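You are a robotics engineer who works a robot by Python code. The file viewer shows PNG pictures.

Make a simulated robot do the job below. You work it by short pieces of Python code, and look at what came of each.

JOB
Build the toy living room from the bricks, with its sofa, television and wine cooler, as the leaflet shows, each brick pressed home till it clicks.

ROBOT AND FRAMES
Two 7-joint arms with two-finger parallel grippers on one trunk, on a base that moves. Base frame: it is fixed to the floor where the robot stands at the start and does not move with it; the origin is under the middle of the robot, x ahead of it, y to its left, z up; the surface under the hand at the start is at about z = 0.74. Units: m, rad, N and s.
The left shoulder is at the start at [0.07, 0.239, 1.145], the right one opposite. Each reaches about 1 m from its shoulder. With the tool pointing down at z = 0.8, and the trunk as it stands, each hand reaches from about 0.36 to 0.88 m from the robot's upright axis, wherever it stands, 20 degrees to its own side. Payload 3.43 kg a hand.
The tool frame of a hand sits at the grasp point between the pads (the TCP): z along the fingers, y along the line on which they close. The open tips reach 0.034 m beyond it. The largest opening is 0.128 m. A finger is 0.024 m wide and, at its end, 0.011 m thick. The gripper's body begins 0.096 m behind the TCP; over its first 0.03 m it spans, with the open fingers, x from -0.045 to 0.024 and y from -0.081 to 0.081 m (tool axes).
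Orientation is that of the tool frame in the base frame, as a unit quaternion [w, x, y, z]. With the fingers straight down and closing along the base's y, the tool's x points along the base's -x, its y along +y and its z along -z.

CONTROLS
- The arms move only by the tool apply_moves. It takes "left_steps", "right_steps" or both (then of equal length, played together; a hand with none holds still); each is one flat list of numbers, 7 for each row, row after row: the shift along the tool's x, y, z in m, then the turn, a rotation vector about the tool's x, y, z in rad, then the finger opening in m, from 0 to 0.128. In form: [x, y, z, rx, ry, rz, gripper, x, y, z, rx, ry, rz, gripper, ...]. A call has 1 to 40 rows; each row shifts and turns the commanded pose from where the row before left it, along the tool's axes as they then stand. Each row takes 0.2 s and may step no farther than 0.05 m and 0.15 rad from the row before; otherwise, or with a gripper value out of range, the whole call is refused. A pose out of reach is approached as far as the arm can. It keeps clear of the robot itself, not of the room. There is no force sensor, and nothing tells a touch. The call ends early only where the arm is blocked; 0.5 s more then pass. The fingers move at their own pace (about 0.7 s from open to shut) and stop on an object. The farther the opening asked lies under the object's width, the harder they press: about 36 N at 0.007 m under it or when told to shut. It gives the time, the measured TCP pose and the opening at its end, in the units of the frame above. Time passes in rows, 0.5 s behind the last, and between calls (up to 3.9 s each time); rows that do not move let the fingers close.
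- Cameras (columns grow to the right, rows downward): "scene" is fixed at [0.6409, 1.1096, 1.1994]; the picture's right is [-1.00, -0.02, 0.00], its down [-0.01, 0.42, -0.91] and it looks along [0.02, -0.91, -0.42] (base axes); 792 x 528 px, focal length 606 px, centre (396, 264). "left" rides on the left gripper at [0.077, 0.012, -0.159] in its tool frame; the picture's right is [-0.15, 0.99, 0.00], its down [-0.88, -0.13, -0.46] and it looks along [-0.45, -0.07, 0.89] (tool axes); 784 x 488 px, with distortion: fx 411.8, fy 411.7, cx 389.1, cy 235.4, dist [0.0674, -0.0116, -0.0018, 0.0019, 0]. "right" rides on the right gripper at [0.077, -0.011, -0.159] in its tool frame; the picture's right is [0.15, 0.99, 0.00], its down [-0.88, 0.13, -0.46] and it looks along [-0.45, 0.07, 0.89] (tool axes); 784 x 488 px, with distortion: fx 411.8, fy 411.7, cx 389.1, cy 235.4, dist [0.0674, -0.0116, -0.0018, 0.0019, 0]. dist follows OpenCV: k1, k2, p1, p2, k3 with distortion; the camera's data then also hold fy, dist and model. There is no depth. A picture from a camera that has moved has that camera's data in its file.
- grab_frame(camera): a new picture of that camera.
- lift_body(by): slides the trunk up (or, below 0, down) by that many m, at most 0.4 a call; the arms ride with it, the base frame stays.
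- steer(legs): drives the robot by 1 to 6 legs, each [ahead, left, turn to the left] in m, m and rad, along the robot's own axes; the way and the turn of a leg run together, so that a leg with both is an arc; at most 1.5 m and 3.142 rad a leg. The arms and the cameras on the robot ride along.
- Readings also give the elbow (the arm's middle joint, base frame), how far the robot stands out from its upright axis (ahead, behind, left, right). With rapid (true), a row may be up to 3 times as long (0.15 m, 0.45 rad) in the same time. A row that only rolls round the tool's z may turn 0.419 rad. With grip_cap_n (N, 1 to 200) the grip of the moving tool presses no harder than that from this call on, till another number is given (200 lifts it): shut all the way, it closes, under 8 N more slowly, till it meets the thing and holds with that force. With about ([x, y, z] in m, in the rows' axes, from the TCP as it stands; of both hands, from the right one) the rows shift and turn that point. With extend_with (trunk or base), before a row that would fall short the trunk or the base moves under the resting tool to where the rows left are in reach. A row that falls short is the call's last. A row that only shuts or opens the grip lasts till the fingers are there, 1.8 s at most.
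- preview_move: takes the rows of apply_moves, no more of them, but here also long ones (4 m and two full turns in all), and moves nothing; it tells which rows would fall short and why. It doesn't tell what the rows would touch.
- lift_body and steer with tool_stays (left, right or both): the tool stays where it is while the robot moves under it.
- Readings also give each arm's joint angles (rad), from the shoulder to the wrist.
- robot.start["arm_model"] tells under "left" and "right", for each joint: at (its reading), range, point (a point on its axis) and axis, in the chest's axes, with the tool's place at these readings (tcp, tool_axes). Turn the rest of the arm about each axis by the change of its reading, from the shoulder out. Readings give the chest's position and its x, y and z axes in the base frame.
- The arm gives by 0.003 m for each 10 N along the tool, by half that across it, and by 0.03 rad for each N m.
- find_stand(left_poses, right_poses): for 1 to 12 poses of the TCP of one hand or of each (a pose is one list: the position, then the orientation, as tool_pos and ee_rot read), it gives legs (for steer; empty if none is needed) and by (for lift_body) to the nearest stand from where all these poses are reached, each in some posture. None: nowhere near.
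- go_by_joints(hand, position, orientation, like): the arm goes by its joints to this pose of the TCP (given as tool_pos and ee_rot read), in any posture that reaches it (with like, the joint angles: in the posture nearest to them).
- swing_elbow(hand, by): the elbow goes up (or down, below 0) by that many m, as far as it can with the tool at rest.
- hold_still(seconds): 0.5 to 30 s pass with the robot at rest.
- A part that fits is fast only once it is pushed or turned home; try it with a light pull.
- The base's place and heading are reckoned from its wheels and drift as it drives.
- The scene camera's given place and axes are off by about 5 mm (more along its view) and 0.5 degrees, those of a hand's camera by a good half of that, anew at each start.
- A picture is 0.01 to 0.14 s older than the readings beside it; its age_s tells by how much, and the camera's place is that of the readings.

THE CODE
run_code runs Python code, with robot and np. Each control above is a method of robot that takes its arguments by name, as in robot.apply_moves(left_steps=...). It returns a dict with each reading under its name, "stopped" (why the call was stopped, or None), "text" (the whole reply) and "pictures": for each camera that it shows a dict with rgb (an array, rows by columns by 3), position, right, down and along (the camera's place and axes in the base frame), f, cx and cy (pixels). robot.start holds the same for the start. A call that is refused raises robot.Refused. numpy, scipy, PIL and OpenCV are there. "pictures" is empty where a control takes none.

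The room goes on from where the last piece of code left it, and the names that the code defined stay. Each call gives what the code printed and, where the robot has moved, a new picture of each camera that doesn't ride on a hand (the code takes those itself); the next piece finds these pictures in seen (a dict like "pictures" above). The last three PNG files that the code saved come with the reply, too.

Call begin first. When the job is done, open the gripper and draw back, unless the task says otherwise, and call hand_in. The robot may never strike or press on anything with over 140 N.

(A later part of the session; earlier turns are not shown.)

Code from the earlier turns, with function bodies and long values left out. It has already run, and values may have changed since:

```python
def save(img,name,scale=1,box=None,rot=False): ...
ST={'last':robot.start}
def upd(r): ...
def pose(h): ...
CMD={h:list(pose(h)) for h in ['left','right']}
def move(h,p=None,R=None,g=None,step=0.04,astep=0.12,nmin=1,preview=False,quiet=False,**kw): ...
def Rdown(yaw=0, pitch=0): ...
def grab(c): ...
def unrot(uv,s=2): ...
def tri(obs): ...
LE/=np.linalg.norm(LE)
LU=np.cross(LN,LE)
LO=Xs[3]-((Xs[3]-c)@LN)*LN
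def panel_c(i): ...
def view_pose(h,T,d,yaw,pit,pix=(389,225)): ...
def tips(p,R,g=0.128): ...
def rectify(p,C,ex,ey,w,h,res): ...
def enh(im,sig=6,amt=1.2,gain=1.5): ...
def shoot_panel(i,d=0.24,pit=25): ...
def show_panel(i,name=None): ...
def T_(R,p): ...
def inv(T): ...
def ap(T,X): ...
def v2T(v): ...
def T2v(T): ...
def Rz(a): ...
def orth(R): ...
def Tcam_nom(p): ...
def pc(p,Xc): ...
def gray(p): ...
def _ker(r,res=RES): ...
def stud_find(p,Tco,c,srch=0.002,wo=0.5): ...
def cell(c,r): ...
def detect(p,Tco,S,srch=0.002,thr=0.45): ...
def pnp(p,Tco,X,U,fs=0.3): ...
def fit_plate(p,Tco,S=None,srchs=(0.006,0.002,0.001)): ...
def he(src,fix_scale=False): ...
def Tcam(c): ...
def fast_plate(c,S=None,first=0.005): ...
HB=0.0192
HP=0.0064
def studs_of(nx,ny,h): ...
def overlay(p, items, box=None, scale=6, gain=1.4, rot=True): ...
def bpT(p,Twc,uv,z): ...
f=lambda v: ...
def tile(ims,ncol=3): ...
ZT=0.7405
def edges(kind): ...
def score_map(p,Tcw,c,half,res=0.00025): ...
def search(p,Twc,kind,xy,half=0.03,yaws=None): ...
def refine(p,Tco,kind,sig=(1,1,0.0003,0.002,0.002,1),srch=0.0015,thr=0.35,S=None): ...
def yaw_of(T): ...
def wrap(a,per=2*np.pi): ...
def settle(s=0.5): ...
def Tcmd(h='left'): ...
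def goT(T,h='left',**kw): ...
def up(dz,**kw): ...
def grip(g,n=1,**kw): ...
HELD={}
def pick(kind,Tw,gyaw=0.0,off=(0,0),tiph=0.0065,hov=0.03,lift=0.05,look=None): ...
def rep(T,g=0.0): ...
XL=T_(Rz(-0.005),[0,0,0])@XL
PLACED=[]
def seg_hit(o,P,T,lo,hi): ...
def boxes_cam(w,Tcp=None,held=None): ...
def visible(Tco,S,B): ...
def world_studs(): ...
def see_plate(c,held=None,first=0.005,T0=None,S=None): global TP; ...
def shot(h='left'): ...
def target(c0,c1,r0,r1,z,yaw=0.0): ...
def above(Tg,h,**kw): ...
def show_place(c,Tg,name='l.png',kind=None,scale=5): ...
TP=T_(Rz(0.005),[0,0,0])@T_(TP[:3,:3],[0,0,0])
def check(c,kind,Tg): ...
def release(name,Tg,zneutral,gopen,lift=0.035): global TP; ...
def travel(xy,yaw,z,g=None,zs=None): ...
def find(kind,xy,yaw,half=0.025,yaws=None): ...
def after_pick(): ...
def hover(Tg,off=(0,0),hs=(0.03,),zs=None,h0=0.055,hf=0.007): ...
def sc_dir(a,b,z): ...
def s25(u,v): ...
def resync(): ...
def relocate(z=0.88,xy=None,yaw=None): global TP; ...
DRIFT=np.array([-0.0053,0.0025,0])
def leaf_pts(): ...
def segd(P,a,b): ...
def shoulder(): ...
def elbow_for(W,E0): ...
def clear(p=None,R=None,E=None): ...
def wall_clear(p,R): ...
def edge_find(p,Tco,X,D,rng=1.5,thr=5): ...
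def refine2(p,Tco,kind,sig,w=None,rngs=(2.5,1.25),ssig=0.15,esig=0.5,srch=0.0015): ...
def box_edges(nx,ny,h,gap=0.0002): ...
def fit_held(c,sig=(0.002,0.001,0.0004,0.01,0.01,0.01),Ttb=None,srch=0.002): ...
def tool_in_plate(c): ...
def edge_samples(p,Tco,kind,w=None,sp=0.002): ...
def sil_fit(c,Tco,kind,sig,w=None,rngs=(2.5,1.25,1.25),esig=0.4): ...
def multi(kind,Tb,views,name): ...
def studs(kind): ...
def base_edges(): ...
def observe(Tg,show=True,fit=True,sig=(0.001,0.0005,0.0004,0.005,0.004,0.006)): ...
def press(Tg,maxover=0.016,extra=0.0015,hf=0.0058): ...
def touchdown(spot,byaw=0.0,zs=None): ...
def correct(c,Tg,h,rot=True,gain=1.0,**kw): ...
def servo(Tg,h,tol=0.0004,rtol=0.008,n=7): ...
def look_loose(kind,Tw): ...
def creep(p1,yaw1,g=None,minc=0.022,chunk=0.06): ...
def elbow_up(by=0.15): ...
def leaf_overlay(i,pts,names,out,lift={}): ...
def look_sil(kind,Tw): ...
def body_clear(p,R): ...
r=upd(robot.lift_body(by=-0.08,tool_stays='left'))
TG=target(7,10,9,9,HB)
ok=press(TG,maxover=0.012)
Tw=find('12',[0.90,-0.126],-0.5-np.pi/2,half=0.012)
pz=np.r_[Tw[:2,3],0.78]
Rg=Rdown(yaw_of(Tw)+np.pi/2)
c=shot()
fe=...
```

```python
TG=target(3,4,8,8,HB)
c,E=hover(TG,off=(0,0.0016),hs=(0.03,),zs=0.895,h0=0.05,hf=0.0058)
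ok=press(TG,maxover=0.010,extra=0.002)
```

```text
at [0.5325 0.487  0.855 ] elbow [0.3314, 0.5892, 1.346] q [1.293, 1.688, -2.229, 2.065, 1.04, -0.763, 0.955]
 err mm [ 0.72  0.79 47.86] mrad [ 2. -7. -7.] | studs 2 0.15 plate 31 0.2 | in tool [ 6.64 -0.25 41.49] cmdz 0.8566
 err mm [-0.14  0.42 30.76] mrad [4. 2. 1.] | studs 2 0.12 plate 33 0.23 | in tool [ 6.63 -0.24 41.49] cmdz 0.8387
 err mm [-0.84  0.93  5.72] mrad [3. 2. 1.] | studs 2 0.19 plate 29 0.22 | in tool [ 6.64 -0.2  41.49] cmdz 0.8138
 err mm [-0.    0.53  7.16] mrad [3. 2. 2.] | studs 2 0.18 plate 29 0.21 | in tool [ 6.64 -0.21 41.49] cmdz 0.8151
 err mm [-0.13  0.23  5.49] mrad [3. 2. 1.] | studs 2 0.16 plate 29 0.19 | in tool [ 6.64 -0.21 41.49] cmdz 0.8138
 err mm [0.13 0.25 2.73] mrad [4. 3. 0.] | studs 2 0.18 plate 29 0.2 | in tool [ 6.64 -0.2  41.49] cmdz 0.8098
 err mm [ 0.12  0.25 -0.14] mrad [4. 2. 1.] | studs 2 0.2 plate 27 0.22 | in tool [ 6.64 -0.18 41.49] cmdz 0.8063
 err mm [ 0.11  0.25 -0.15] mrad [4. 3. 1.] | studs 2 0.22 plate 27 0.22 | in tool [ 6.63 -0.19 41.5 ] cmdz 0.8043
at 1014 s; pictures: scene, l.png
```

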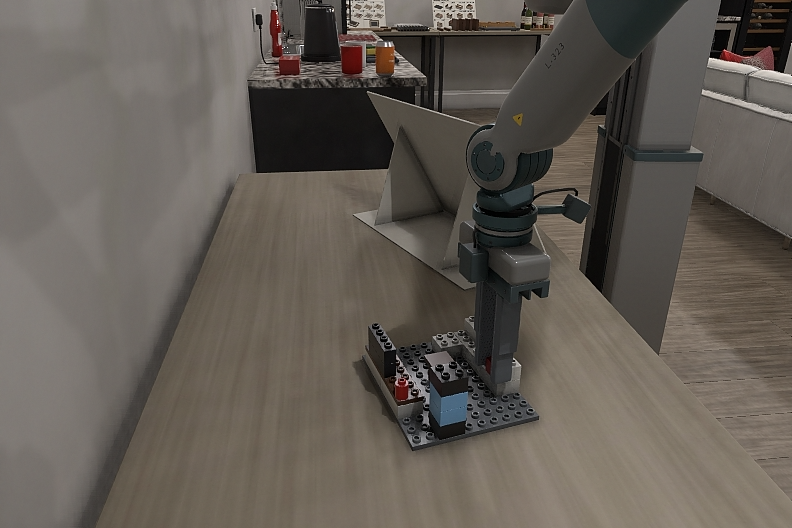

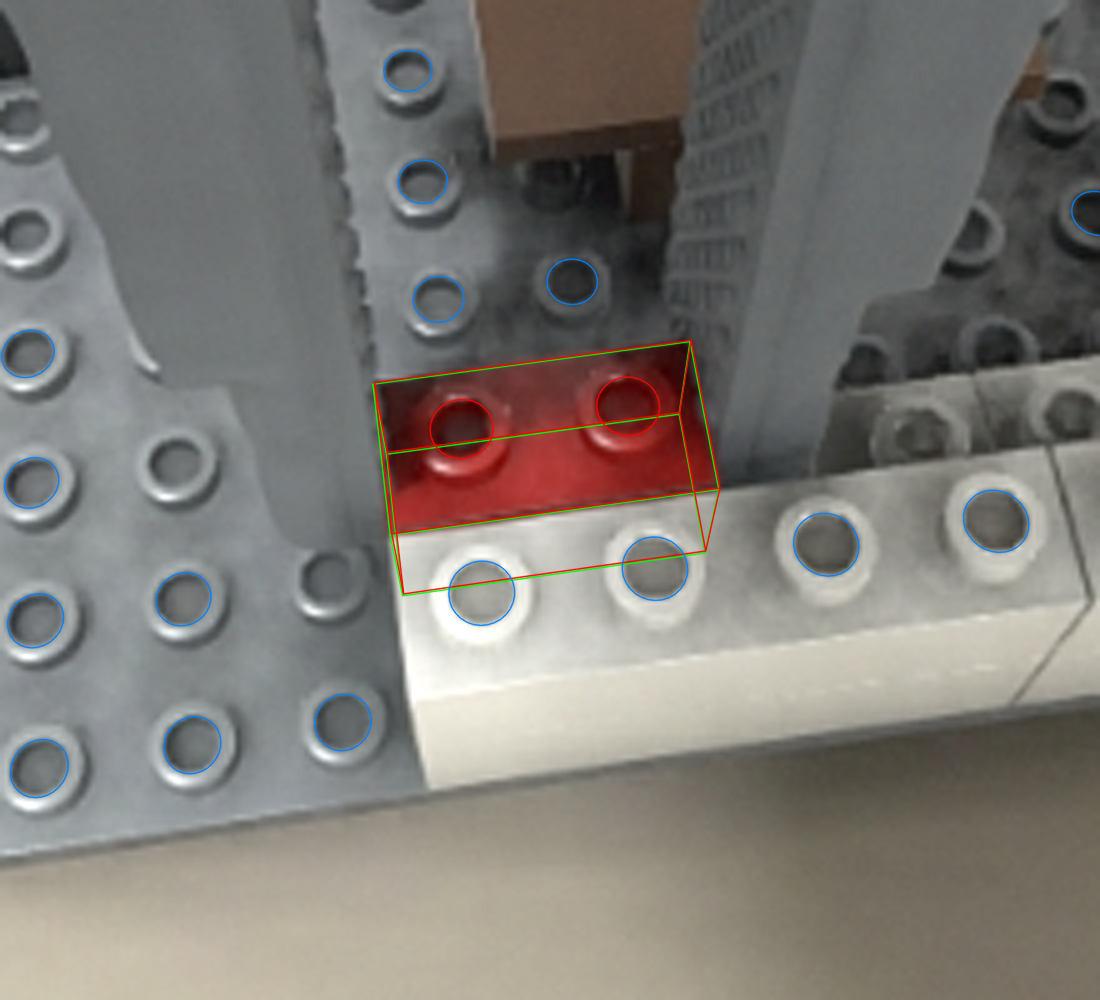

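```python
release('c1',TG,ST['z0']-0.0005,0.040)
print(move('right',CMD['right'][0]+[-0.02,-0.08,0],preview=True))
move('right',CMD['right'][0]+[-0.02,-0.08,0])
travel([0.74,0.36],0.4,0.92,g=0.05,zs=0.90)
creep([0.74,0.3,1.10],0.6,chunk=0.1); elbow_up(0.12)
print(move('left',[0.62,-0.3,1.10],Rdown(1.0),preview=True))
```

```text
plate (34, 0.19) [ 0.5883  0.4748  0.7478  0.0011  0.001  -1.2049]
 check: height if on grid 0.06 mm (resid 0.07 px, 2 studs); free fit [ 0.03 -0.03  0.13] [ 0.  -0.2  0.3]
every row is in reach
right at [ 0.6379 -0.6815  1.2701] err mm [ 0.5 -1.5 -0.7] rot err [ 0.0038 -0.0012  0.    ] w 0.1279 t 1017.9
 at [0.7411 0.3576 0.9195] elbow [0.5168, 0.5583, 1.3172] q [1.306, 1.255, -1.873, 2.005, 1.237, -1.112, 1.236]
 at [0.7404 0.2978 1.0988] ({'up': 0.291, 'fore': 0.349, 'wrist': 0.268, 'body': 0.289, 'cam': 0.263, 'fing': 0.218}, array([0.52, 0.56, 1.36])) (0.186, 0.189) q7 1.576
 elbow None [0.5392, 0.5378, 1.4756]
every row is in reach
at 1027 s; pictures: scene, l.png
```

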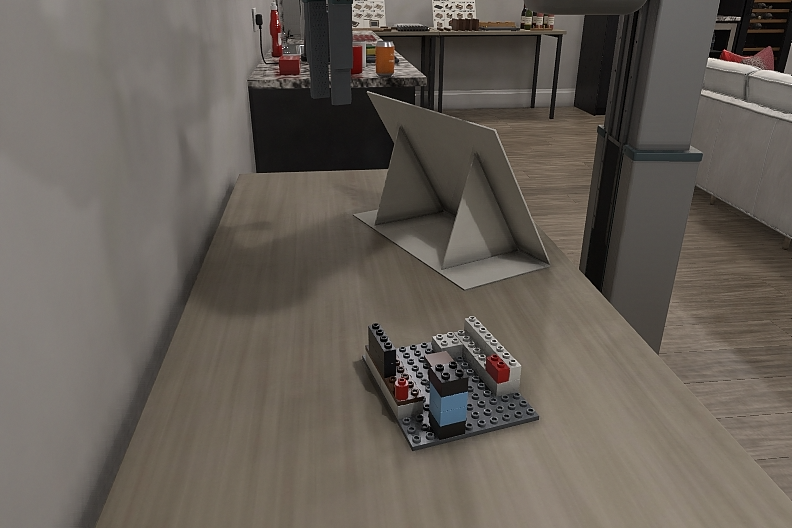

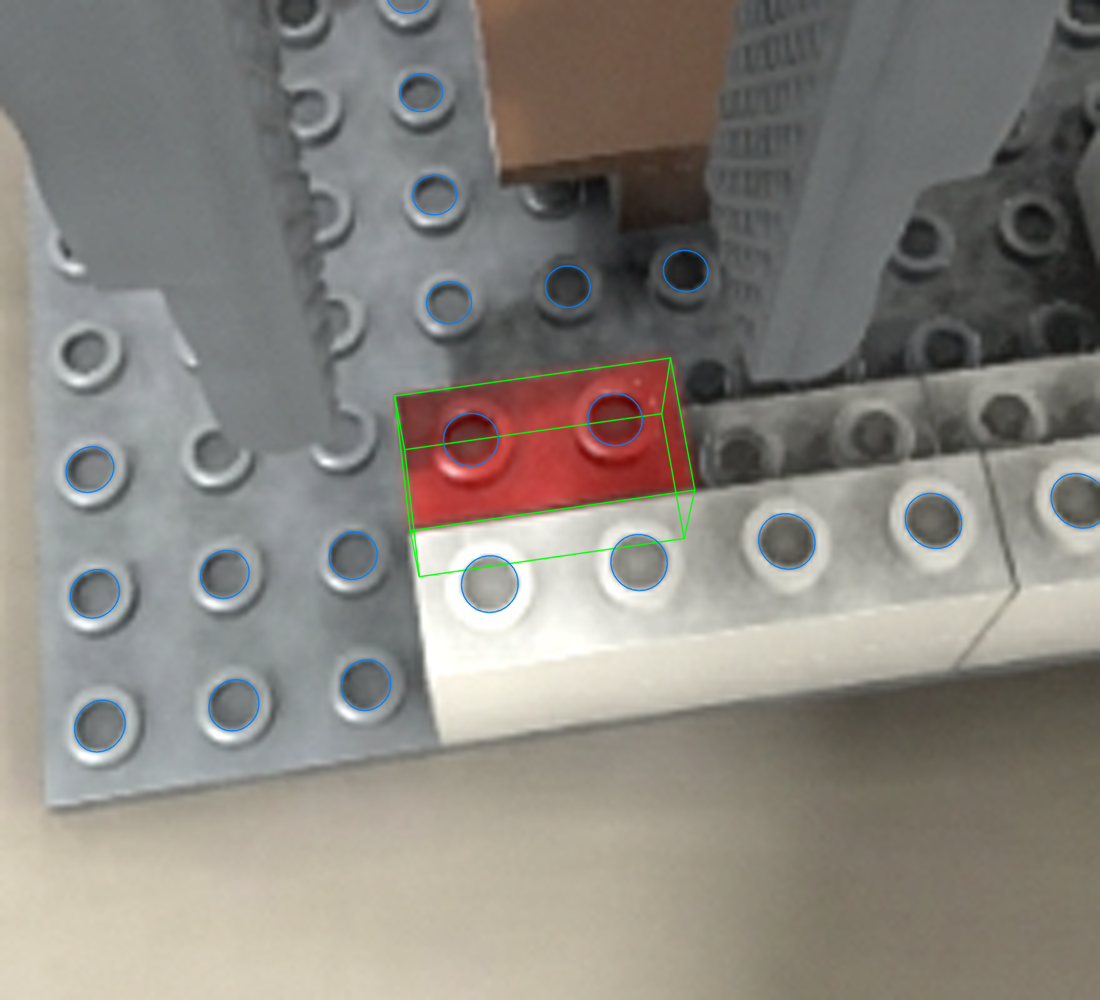

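```python
creep([0.70,-0.05,1.11],0.8,chunk=0.09)
creep([0.605,-0.31,1.10],1.0,chunk=0.09); elbow_up(0.1); print(ST['last']['left_joint angles'])
creep([0.605,-0.305,0.95],1.01); elbow_up(0.1)
creep([0.608,-0.302,0.85],1.01); elbow_up(0.1); print(ST['last']['left_joint angles'])
Tw=find('slope',[0.610,-0.2995],-0.5585,half=0.008,yaws=-0.5585+np.radians(np.arange(-10,10.1,1)))
pz=np.r_[Tw[:2,3],0.78]; Rg=Rdown(yaw_of(Tw)+np.pi/2); print(clear(pz,Rg),body_clear(pz,Rg),move('left',pz,Rg,preview=True))
c=shot(); save(c['rgb'],'l.png',1.5,rot=True)
```

```text
at [ 0.6986 -0.0515  1.1095] ({'up': 0.297, 'fore': 0.272, 'wrist': 0.157, 'body': 0.188, 'cam': 0.226, 'fing': 0.031}, array([0.77, 0.25, 1.48])) (0.266, 0.276) q7 2.7
would be close [ 0.676 -0.115  1.108] 0.85 {'up': 0.295, 'fore': 0.266, 'wrist': 0.15, 'body': 0.185, 'cam': 0.237, 'fing': 0.016} (0.295, 0.308)
Traceback (most recent call last):
  File "code96", line 3, in <module>
    creep([0.605,-0.31,1.10],1.0,chunk=0.09); elbow_up(0.1); print(ST['last']['left_joint angles'])
    ~~~~~^^^^^^^^^^^^^^^^^^^^^^^^^^^^^^^^^^^
  File "code71", line 9, in creep
    if min(d.values())<minc or min(w)<0.012: print('would be close',p.round(3),round(y,2),d,w); raise Exception('close')
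                                                                                                ^^^^^^^^^^^^^^^^^^^^^^^^
Exception: close
at 1034 s; pictures: scene
```

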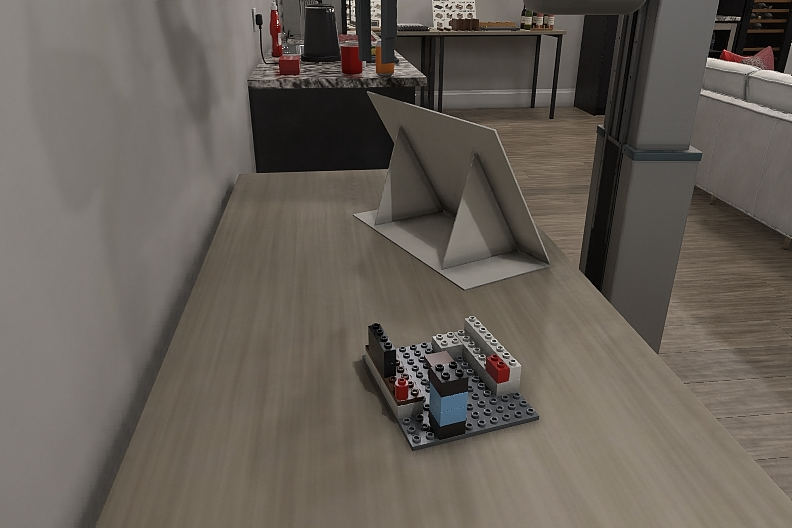

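```python
creep([0.70,-0.05,1.135],0.5); elbow_up(0.15)
creep([0.605,-0.31,1.13],0.4,chunk=0.09); elbow_up(0.15); print(ST['last']['left_joint angles'])
creep([0.605,-0.305,0.97],0.8); elbow_up(0.1)
creep([0.608,-0.302,0.85],1.01); elbow_up(0.1); print(ST['last']['left_joint angles'])
Tw=find('slope',[0.610,-0.2995],-0.5585,half=0.008,yaws=-0.5585+np.radians(np.arange(-10,10.1,1)))
pz=np.r_[Tw[:2,3],0.78]; Rg=Rdown(yaw_of(Tw)+np.pi/2); print(clear(pz,Rg),body_clear(pz,Rg),move('left',pz,Rg,preview=True))
c=shot(); save(c['rgb'],'l.png',1.5,rot=True)
```

```text
at [ 0.6993 -0.0525  1.1345] ({'up': 0.298, 'fore': 0.296, 'wrist': 0.182, 'body': 0.212, 'cam': 0.25, 'fing': 0.053}, array([0.76, 0.26, 1.49])) (0.279, 0.277) q7 2.379
 elbow None [0.686, 0.149, 1.6439]
 at [ 0.603  -0.3117  1.1298] ({'up': 0.293, 'fore': 0.313, 'wrist': 0.232, 'body': 0.234, 'cam': 0.342, 'fing': 0.149}, array([ 0.75, -0.01,  1.42])) (0.411, 0.408) q7 2.546
 elbow None [0.7154, -0.0274, 1.5172]
[2.004, -0.384, -1.833, 1.829, 1.888, -1.075, 2.473]
 at [ 0.6019 -0.307   0.9693] ({'up': 0.258, 'fore': 0.185, 'wrist': 0.126, 'body': 0.133, 'cam': 0.249, 'fing': 0.072}, array([ 0.75, -0.03,  1.35])) (0.398, 0.408) q7 2.965
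 elbow None [0.7451, -0.0341, 1.3497]
would be close [ 0.608 -0.302  0.85 ] 1.01 {'up': 0.136, 'fore': 0.071, 'wrist': 0.064, 'body': 0.071, 'cam': 0.188, 'fing': 0.017} (0.384, 0.402)
Traceback (most recent call last):
  File "code97", line 5, in <module>
    creep([0.608,-0.302,0.85],1.01); elbow_up(0.1); print(ST['last']['left_joint angles'])
    ~~~~~^^^^^^^^^^^^^^^^^^^^^^^^^^
  File "code71", line 9, in creep
    if min(d.values())<minc or min(w)<0.012: print('would be close',p.round(3),round(y,2),d,w); raise Exception('close')
                                                                                                ^^^^^^^^^^^^^^^^^^^^^^^^
Exception: close
at 1051 s; pictures: scene
```

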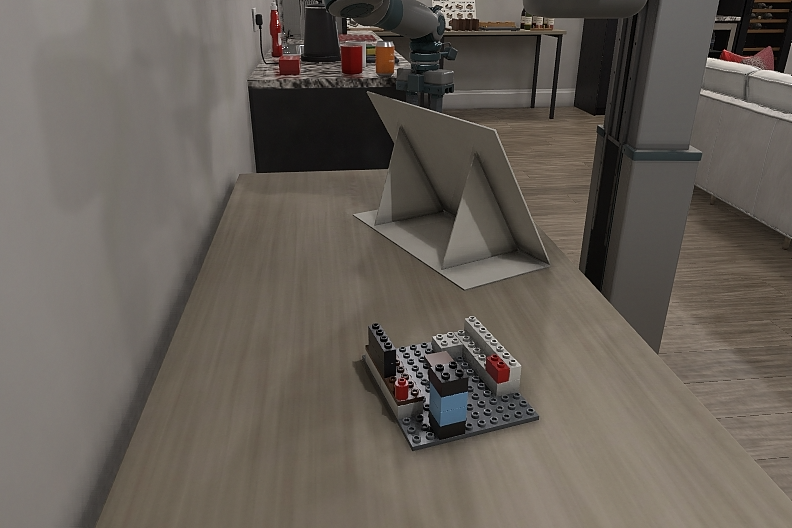

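```python
print(ST['last']['left_joint angles'],pose('left')[0])
creep([0.603,-0.31,0.99],0.6)
r=upd(robot.steer(legs=[[0,0,-0.35]],tool_stays='left')); resync(); print(r['stopped'],r['robot x, y, heading'],r['left_tool_pos'],r['left_elbow'],r['left_joint angles'],r['right_tool_pos'])
elbow_up(0.15); print(clear(),ST['last']['left_joint angles'])
pz=np.array([0.61,-0.30,0.78]); print(clear(pz,Rdown(1.01)),move('left',pz,Rdown(1.01),preview=True))
```

```text
[1.227, -0.319, -1.948, 1.663, 1.213, -1.353, 3.016] [ 0.6039 -0.3044  0.8893]
 at [ 0.6   -0.312  0.99 ] ({'up': 0.162, 'fore': 0.151, 'wrist': 0.14, 'body': 0.142, 'cam': 0.26, 'fing': 0.086}, array([ 0.74, -0.  ,  1.23])) (0.41, 0.411) q7 2.691
None [0.2928, -0.0779, -0.356] [0.5981, -0.3156, 0.9899] [0.8103, -0.0489, 1.2221] [1.234, 0.002, -1.658, 1.991, 1.225, -1.628, 2.932] [0.4022, -0.7641, 1.2695]
 elbow None [0.8231, -0.0768, 1.3079]
({'up': 0.24, 'fore': 0.187, 'wrist': 0.144, 'body': 0.145, 'cam': 0.263, 'fing': 0.09}, array([ 0.82, -0.08,  1.31])) [1.471, -0.044, -1.864, 1.997, 1.353, -1.351, 3.016]
({'up': 0.168, 'fore': 0.051, 'wrist': 0.031, 'body': 0.038, 'cam': 0.153, 'fing': -0.001}, array([ 0.78, -0.12,  1.25])) every row is in reach
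at 1058 s; pictures: scene
```

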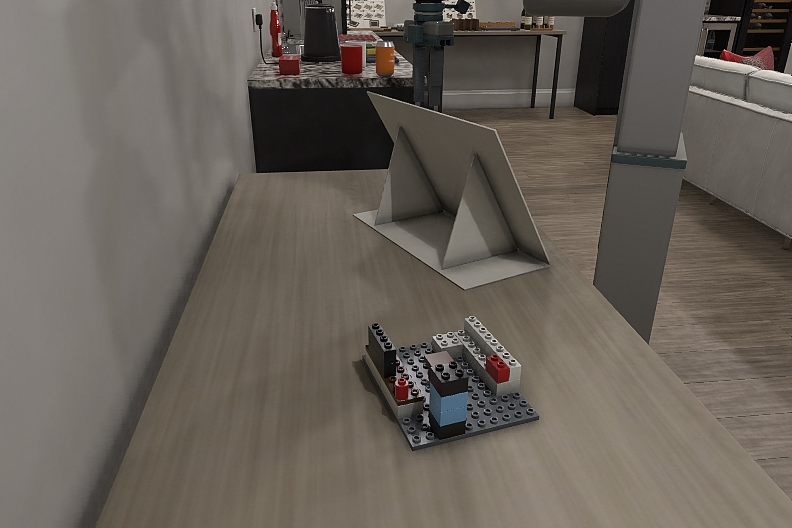

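```python
creep([0.60,-0.315,0.99],-0.1)
for i in range(2):
    elbow_up(0.15); print(clear(),ST['last']['left_joint angles'])
print(clear(pz,Rdown(1.01)),move('left',pz,Rdown(1.01),preview=True))
```

```text
at [ 0.6    -0.3146  0.9906] ({'up': 0.252, 'fore': 0.193, 'wrist': 0.142, 'body': 0.108, 'cam': 0.236, 'fing': 0.089}, array([ 0.82, -0.07,  1.33])) (0.415, 0.411) q7 2.34
 elbow None [0.7614, -0.1446, 1.4733]
({'up': 0.285, 'fore': 0.215, 'wrist': 0.141, 'body': 0.107, 'cam': 0.235, 'fing': 0.088}, array([ 0.76, -0.14,  1.47])) [1.895, -0.269, -2.253, 1.991, 1.576, -0.747, 2.402]
 elbow None [0.721, -0.1705, 1.5097]
({'up': 0.285, 'fore': 0.215, 'wrist': 0.141, 'body': 0.107, 'cam': 0.235, 'fing': 0.088}, array([ 0.72, -0.17,  1.51])) [2.014, -0.37, -2.354, 1.991, 1.674, -0.56, 2.384]
({'up': 0.249, 'fore': 0.083, 'wrist': 0.031, 'body': 0.038, 'cam': 0.153, 'fing': -0.001}, array([ 0.69, -0.23,  1.34])) every row is in reach
at 1063 s; pictures: scene
```

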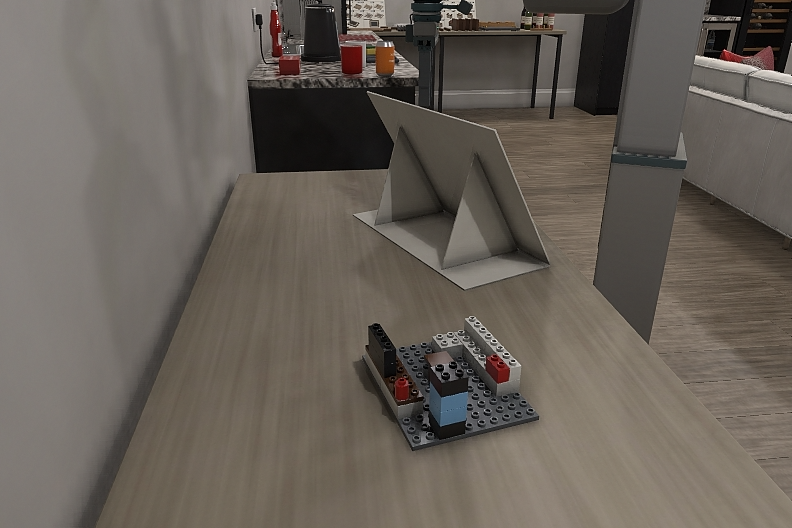

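```python
def finger_clear(p,R,g):
    P=np.array([LO+LE*a+LU*b for a in np.linspace(0.1,0.212,60) for b in np.linspace(-0.1,0.21,160)])+DRIFT; Lt=(P-p)@R
    f=lambda lo,hi: np.linalg.norm(np.maximum(0,np.maximum(np.array(lo)-Lt,Lt-np.array(hi))),axis=1).min()
    return round(min(f([-0.013,-g/2-0.012,0.0],[0.013,g/2+0.012,0.034]),f([-0.014,-g/2-0.021,-0.1],[0.014,g/2+0.021,0.008])),3)
print(finger_clear(pz,Rdown(1.01),0.05))
creep([0.60,-0.315,0.99],-2.6)
creep([0.60,-0.315,0.99],1.01-2*np.pi); print(ST['last']['left_joint angles'])
creep([0.603,-0.31,0.86],1.01-2*np.pi,minc=0.012,chunk=0.045); print(ST['last']['left_joint angles'])
Tw=find('slope',[0.610,-0.2995],-0.5585,half=0.014,yaws=-0.5585+np.radians(np.arange(-10,10.1,1)))
c=shot(); save(c['rgb'],'l.png',1.5,rot=True)
```

```text
0.016
 at [ 0.5982 -0.3153  0.99  ] ({'up': 0.284, 'fore': 0.215, 'wrist': 0.144, 'body': 0.161, 'cam': 0.139, 'fing': 0.09}, array([ 0.8 , -0.12,  1.42])) (0.337, 0.413) q7 -0.112
 at [ 0.6002 -0.313   0.9902] ({'up': 0.284, 'fore': 0.215, 'wrist': 0.141, 'body': 0.145, 'cam': 0.265, 'fing': 0.087}, array([ 0.79, -0.12,  1.43])) (0.393, 0.41) q7 -2.78
[1.773, -0.182, -2.143, 1.993, 1.51, -0.934, -2.78]
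 at [ 0.6034 -0.3091  0.8595] ({'up': 0.22, 'fore': 0.106, 'wrist': 0.076, 'body': 0.083, 'cam': 0.199, 'fing': 0.028}, array([ 0.8 , -0.11,  1.3 ])) (0.389, 0.407) q7 -2.793
[1.456, -0.166, -2.248, 1.82, 1.251, -0.974, -2.793]
 found slope [ 0.6103 -0.3011  0.7405 -0.     -0.     -0.5525] score 1.26 2 0.0
at 1082 s; pictures: scene, f.png, l.png
```

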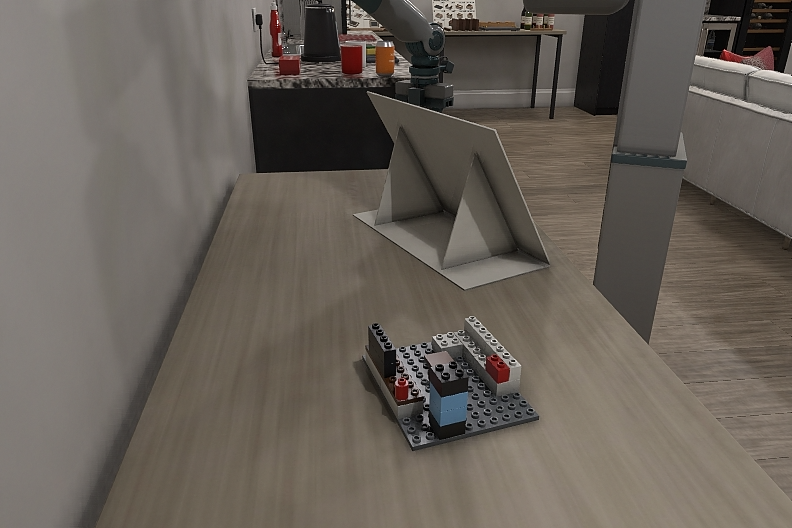

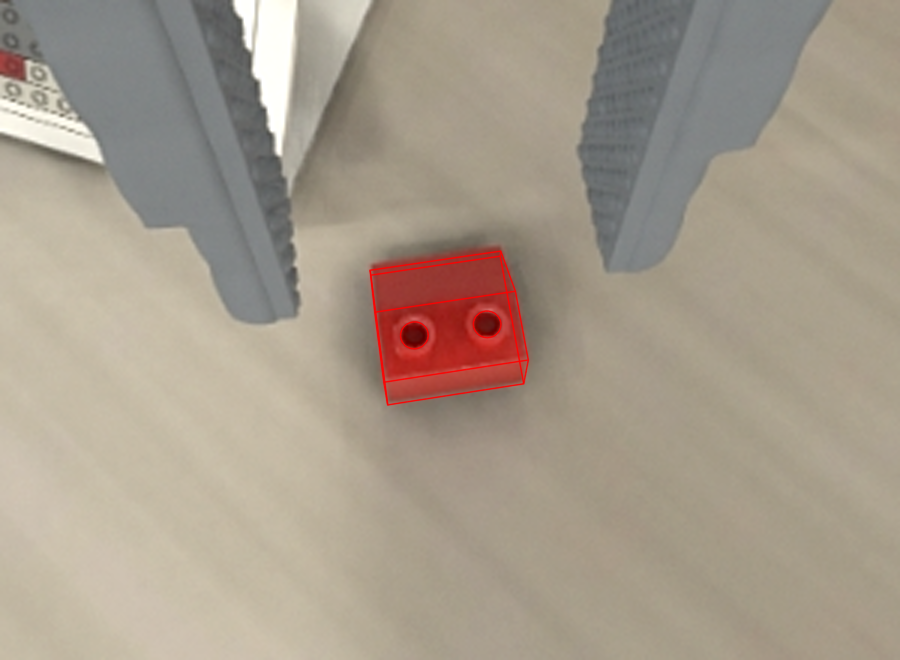

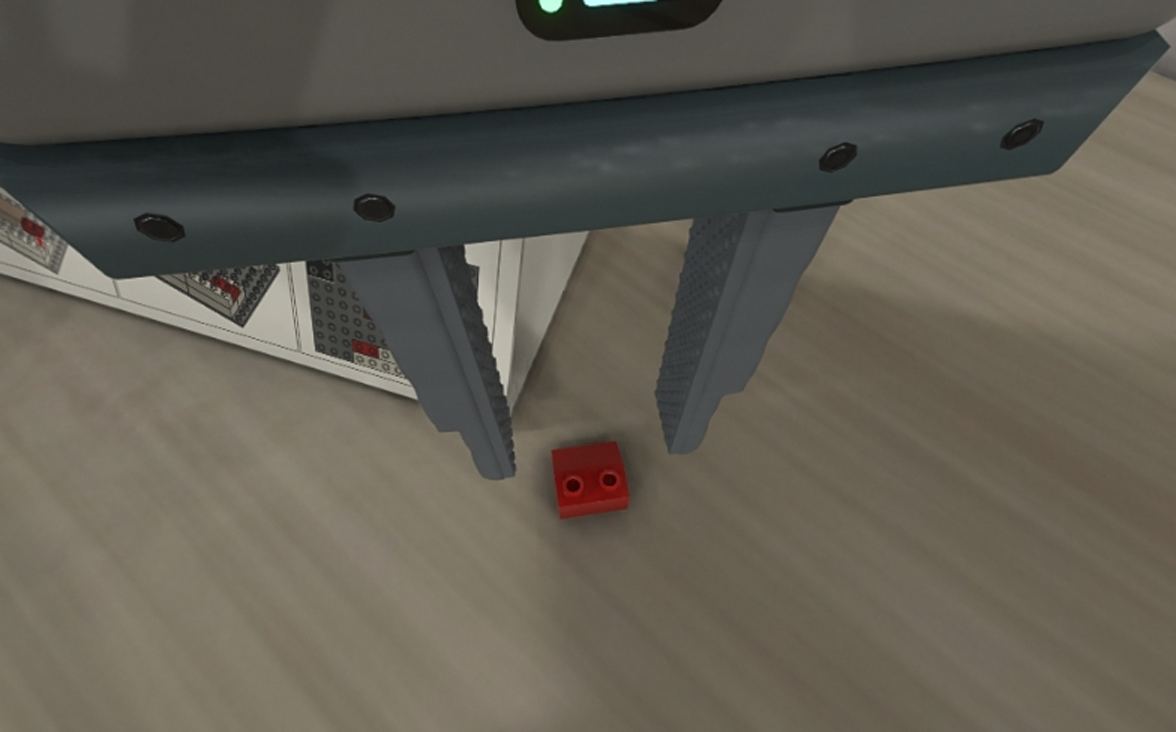

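```python
print('corner in brick frame',ap(inv(Tw),bpT(c,Tcam(c),unrot((510,428),1.5),ZT+0.002)).round(3))
elbow_up(0.1); pz=np.r_[Tw[:2,3],0.78]; Rg=Rdown(yaw_of(Tw)+np.pi/2); d,E=clear(pz,Rg); tx=move('left',pz,Rg,preview=True); print(d,E,body_clear(pz,Rg),finger_clear(pz,Rg,0.05),tx)
if d['fore']>0.04 and 'every row' in tx:
    move('left',np.r_[Tw[:2,3],0.825],Rg,step=0.02); settle(); print(clear())
    pick('slope',Tw,gyaw=np.pi/2,tiph=0.0065,hov=0.028,lift=0.06); after_pick(); print(clear())
```

```text
corner in brick frame [-0.034  0.032  0.002]
 elbow None [0.7428, -0.1846, 1.3786]
{'up': 0.228, 'fore': 0.084, 'wrist': 0.032, 'body': 0.038, 'cam': 0.154, 'fing': 0.0} [ 0.72 -0.21  1.32] 0.041 0.017 every row is in reach
left at [ 0.6101 -0.3011  0.8256] err mm [-0.2  0.   0.6] rot err [ 0.0025  0.0037 -0.006 ] w 0.0504 t 1084.5
({'up': 0.243, 'fore': 0.096, 'wrist': 0.051, 'body': 0.058, 'cam': 0.174, 'fing': 0.008}, array([ 0.77, -0.16,  1.33]))
 tool in brick [-0.1  1.5 51.5] yaw -0.0041 2 0.08
 tool in brick [ 0.4 -1.1 27.7] yaw 0.002 2 0.01
 tool in brick [-0.  -0.7 10.2] yaw 0.0018 2 0.06
 tool in brick [-0.3  0.4  5.8] 2
 width 0.0304 0.0304
 held (array([ 0.26, -0.04, 39.36]), array([-0.8, -0.1,  2.8])) 2 [0.09 0.09] [0.9  0.89]
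 held (array([ 0.22, -0.03, 39.5 ]), array([-0.9, -0.2,  1.9])) 2 [0.17 0.17] [0.9  0.84]
({'up': 0.206, 'fore': 0.084, 'wrist': 0.057, 'body': 0.064, 'cam': 0.181, 'fing': 0.012}, array([ 0.8 , -0.1 ,  1.28]))
at 1093 s; pictures: scene, h.png
```

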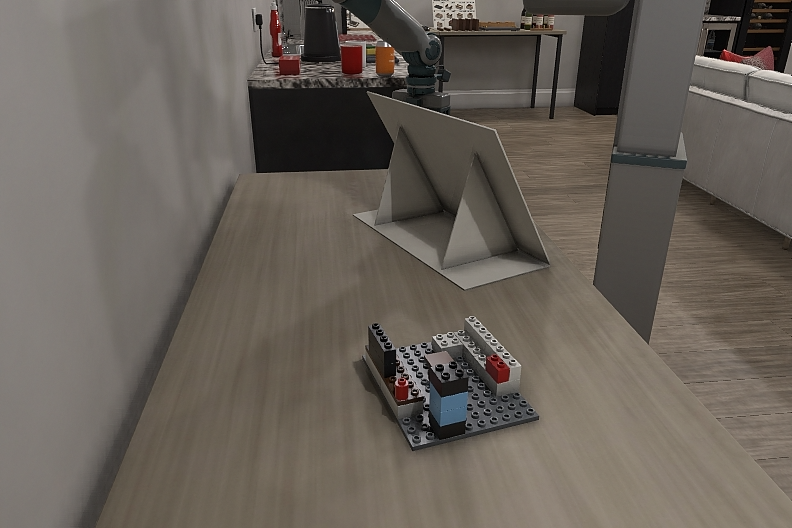

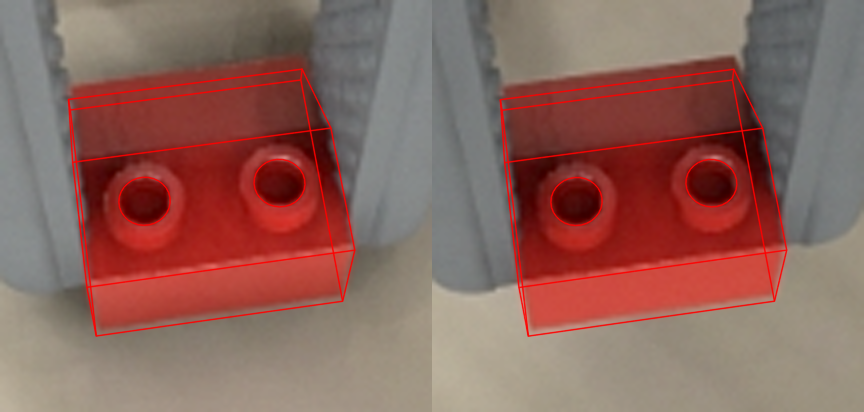

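```python
yw=ST['yaw']+wrap(yaw_of(Tcmd())-np.pi-ST['yaw'])
move('left',[0.602,-0.313,0.90],step=0.02,quiet=True)
creep([0.60,-0.315,1.02],yw)
creep([0.60,-0.315,1.08],-3.2)
creep([0.62,-0.31,1.145],-1.2)
creep([0.74,-0.05,1.145],-1.2,chunk=0.09)
r=upd(robot.steer(legs=[[0,0,0.355]],tool_stays='left')); resync(); print(r['stopped'],r['robot x, y, heading'],r['left_tool_pos'],r['left_elbow'],r['right_tool_pos'])
creep([0.76,0.34,1.12],-1.2,chunk=0.1)
creep([0.70,0.50,0.90],-1.2,chunk=0.1)
c=shot(); r=see_plate(c,inv(XL)@HELD['Ttb'],first=0.0075); Tn=Tcam(c)@c['Tcp']; print(r[1:],T2v(TP).round(4),T2v(Tn).round(4))
items=[(c['Tcp'],box_edges(12,10,-HP),c['X'],(0,128,255))]+[(c['Tcp']@T,edges(k),[],(0,255,0)) for nm,k,T in PLACED if nm in('w4','tv2','tile','b1','b2','s3')]
save(overlay(c,items,[40,0,480,330],3),'l.png')
```

```text
at [ 0.6006 -0.3153  1.0207] ({'up': 0.282, 'fore': 0.235, 'wrist': 0.158, 'body': 0.163, 'cam': 0.281, 'fing': 0.102}, array([ 0.81, -0.1 ,  1.41])) (0.392, 0.41) q7 -2.8
 at [ 0.5983 -0.3143  1.0801] ({'up': 0.282, 'fore': 0.286, 'wrist': 0.198, 'body': 0.188, 'cam': 0.24, 'fing': 0.13}, array([ 0.81, -0.09,  1.45])) (0.342, 0.412) q7 -0.768
 at [ 0.618  -0.308   1.1453] ({'up': 0.285, 'fore': 0.339, 'wrist': 0.238, 'body': 0.237, 'cam': 0.284, 'fing': 0.145}, array([ 0.8 , -0.06,  1.53])) (0.371, 0.392) q7 1.107
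 at [ 0.739  -0.0473  1.145 ] ({'up': 0.281, 'fore': 0.313, 'wrist': 0.201, 'body': 0.223, 'cam': 0.277, 'fing': 0.082}, array([0.82, 0.25, 1.51])) (0.215, 0.236) q7 0.75
None [0.2923, -0.0787, 0.004] [0.74, -0.0441, 1.1448] [0.7478, 0.2717, 1.5169] [0.639, -0.6814, 1.2691]
 at [0.7576 0.3404 1.1185] ({'up': 0.295, 'fore': 0.387, 'wrist': 0.309, 'body': 0.284, 'cam': 0.39, 'fing': 0.258}, array([0.5 , 0.56, 1.41])) (0.143, 0.165) q7 -0.377
 at [0.6991 0.5001 0.8989] ({'up': 0.289, 'fore': 0.324, 'wrist': 0.304, 'body': 0.271, 'cam': 0.396, 'fing': 0.319}, array([0.44, 0.58, 1.34])) (0.179, 0.201) q7 -0.77
(70, 0.26) [ 0.5894  0.4766  0.7459  0.      0.     -1.2034] [ 0.5865  0.4748  0.7461 -0.0012  0.0009 -1.2062]
at 1128 s; pictures: scene, l.png
```

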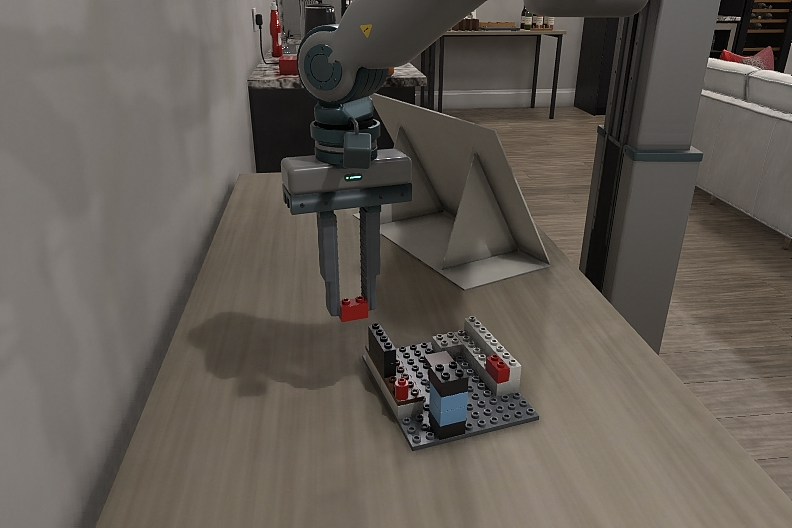

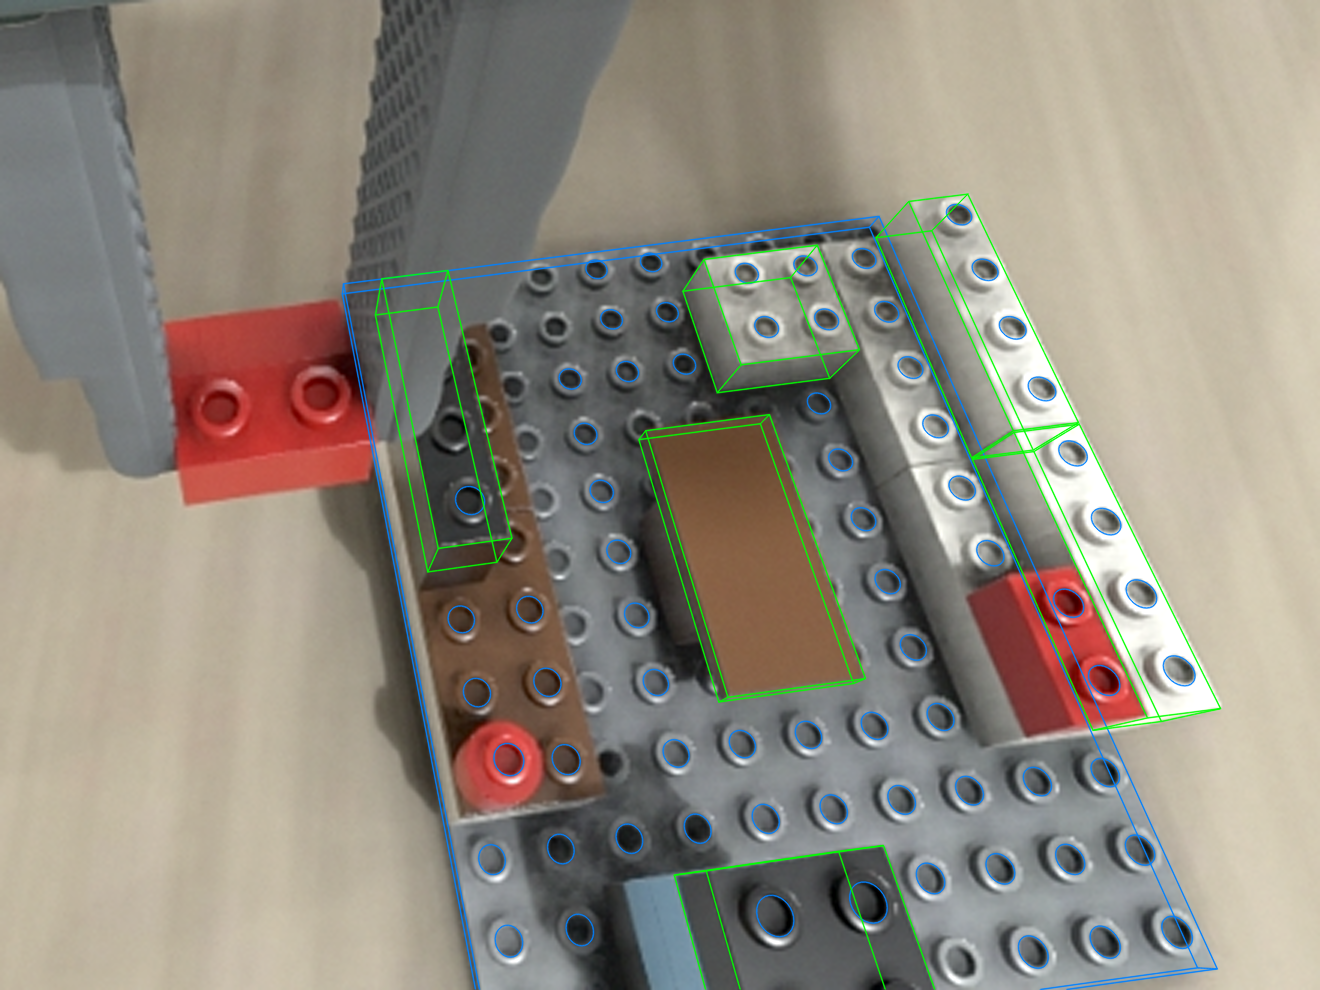

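```python
TP=T_(Rz(yaw_of(Tn)),Tn[:3,3])
touchdown((0.0,0.13),byaw=-np.pi/2,zs=0.89)
up(0.02,quiet=True); c=shot()
T,n,e,sc=fit_held(c); print(rep(XL@T,np.pi/2),e,sc)
save(np.vstack([overlay(cc,[(inv(XL)@HELD['Ttb'],edges('slope'),studs('slope'),(255,255,0))],[345,160,445,255],7,1.8) for cc in (HELD['cT'],c)]),'l.png')
```

```text
at [0.7083 0.5196 0.794 ] elbow [0.4982, 0.5632, 1.2951] q [1.246, 1.269, -2.159, 1.545, 1.45, -0.672, -0.841]
 err mm [ 1.52  0.25 13.44] mrad [2. 3. 4.] | studs 0 0.0 plate 35 0.33 | in tool [ 0.22 -0.03 39.5 ] cmdz 0.7932
 err mm [ 0.17 -0.07  2.7 ] mrad [ 1.  3. -5.] | studs 0 0.0 plate 30 0.22 | in tool [ 0.22 -0.03 39.5 ] cmdz 0.7828
 err mm [-0.58  0.22  0.17] mrad [-3.  4. -5.] | studs 0 0.0 plate 30 0.28 | in tool [ 0.22 -0.03 39.5 ] cmdz 0.7773
 err mm [-0.6   0.23  0.17] mrad [-4.  4. -5.] | studs 0 0.0 plate 30 0.24 | in tool [ 0.22 -0.03 39.5 ] cmdz 0.7758
 silh  (array([-0.45, -0.14, 39.66]), array([ 2.8, -4. ,  0.5])) 29 0.1 0.21
 studs (array([-0.09, -0.33, 39.66]), array([ 2.8, -4. , -0.2])) [0.13 0.11] [0.92 0.96]
(array([-0.13, -0.3 , 39.66]), array([ 2.2, -5. , -2. ])) [0.11022569 0.11178001] [0.93466902 0.96687824]
at 1136 s; pictures: scene, h.png, l.png
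```

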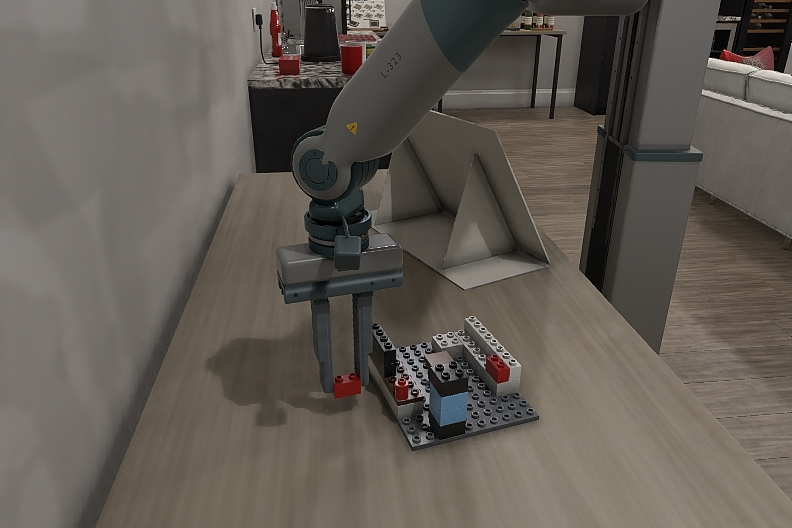

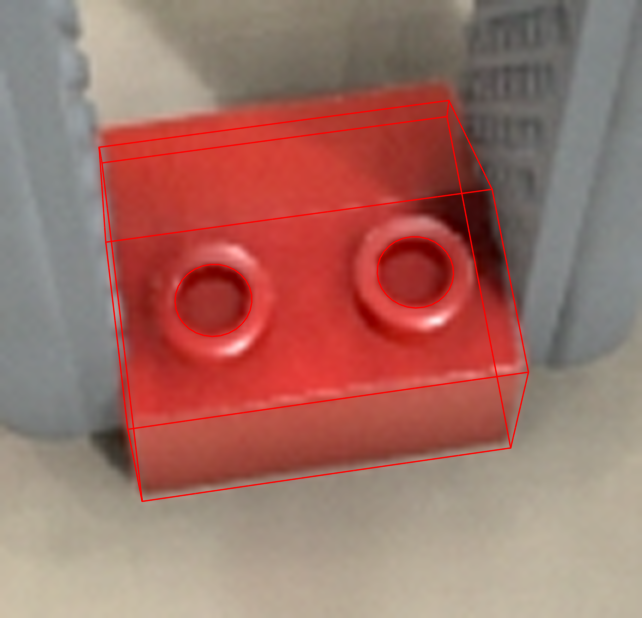

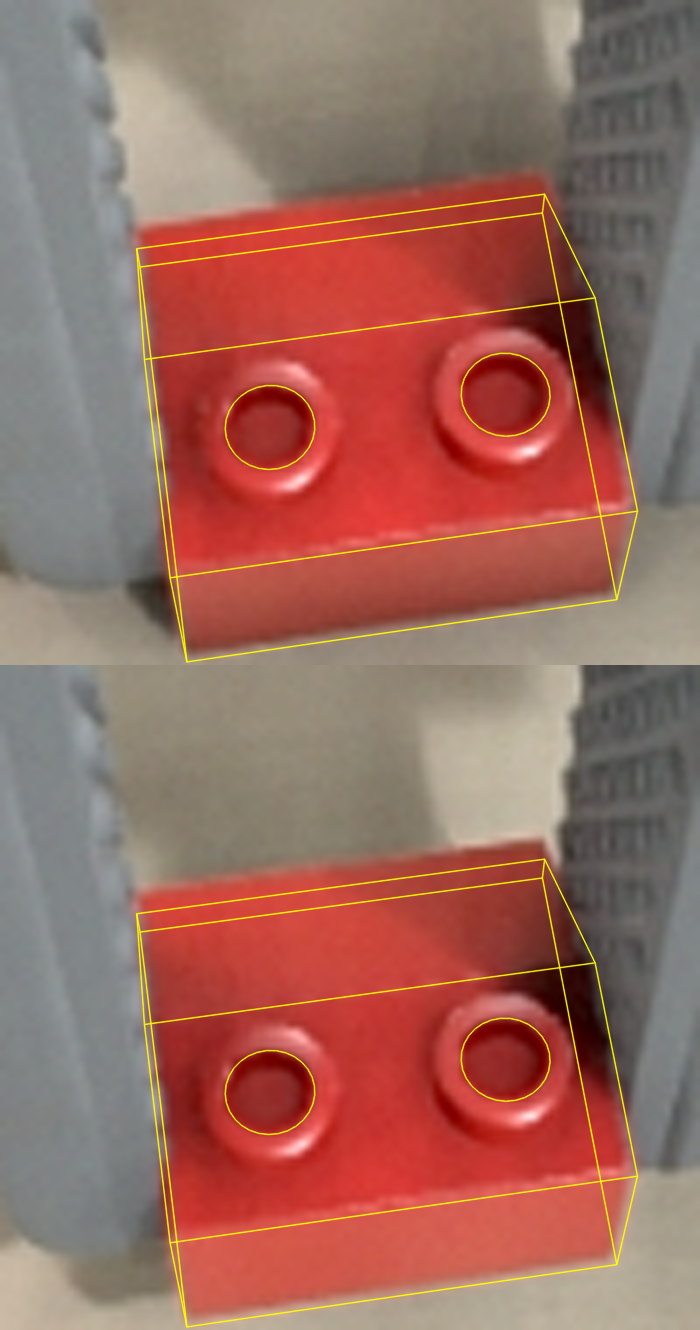

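```python
TG=target(9,10,7,8,HB)
c,E=hover(TG,off=(0,0.0016),hs=(0.03,),zs=0.895,h0=0.05,hf=0.0058)
ok=press(TG,maxover=0.012,extra=0.002)
if ok: release('c2',TG,ST['z0']-0.0005,0.042)
```

```text
at [0.564  0.3964 0.8556] elbow [0.4049, 0.5856, 1.3223] q [1.121, 1.508, -2.073, 2.206, 0.857, -0.871, 1.33]
 err mm [ 0.45 -3.63 49.2 ] mrad [ 2. -9. -2.] | studs 2 0.15 plate 40 0.13 | in tool [-0.04 -0.24 39.67] cmdz 0.855
 err mm [ 0.6  0.4 30. ] mrad [ 4.  0. -3.] | studs 2 0.15 plate 39 0.18 | in tool [-0.03 -0.24 39.67] cmdz 0.8358
 err mm [-0.9   1.56  6.14] mrad [-6.  4.  6.] | studs 2 0.15 plate 35 0.15 | in tool [-0.05 -0.24 39.67] cmdz 0.8116
 err mm [-0.12  0.9   6.08] mrad [ 4.  1. -3.] | studs 2 0.16 plate 35 0.16 | in tool [-0.05 -0.23 39.67] cmdz 0.8112
 err mm [0.02 0.44 6.9 ] mrad [ 4.  2. -3.] | studs 2 0.14 plate 35 0.18 | in tool [-0.06 -0.23 39.67] cmdz 0.8123
 err mm [ 0.24 -0.25  4.85] mrad [ 3.  1. -3.] | studs 2 0.15 plate 35 0.16 | in tool [-0.06 -0.23 39.67] cmdz 0.8112
 err mm [0.1  0.02 3.48] mrad [ 5.  3. -0.] | studs 2 0.13 plate 35 0.14 | in tool [-0.06 -0.24 39.67] cmdz 0.8078
 err mm [0.1  0.05 1.69] mrad [ 6.  4. -0.] | studs 2 0.13 plate 35 0.14 | in tool [-0.07 -0.23 39.67] cmdz 0.8043
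 err mm [0.09 0.06 0.09] mrad [ 6.  4. -0.] | studs 2 0.14 plate 35 0.15 | in tool [-0.07 -0.23 39.67] cmdz 0.8018
 err mm [0.09 0.07 0.02] mrad [ 5.  4. -0.] | studs 2 0.13 plate 35 0.14 | in tool [-0.07 -0.22 39.67] cmdz 0.7998
 plate (44, 0.14) [ 0.5873  0.4745  0.746  -0.0034  0.0017 -1.207 ]
 check: height if on grid 0.04 mm (resid 0.09 px, 2 studs); free fit [-0.01 -0.29  0.85] [-0.7 -0.7 -2.9]
at 1157 s; pictures: scene, l.png
```

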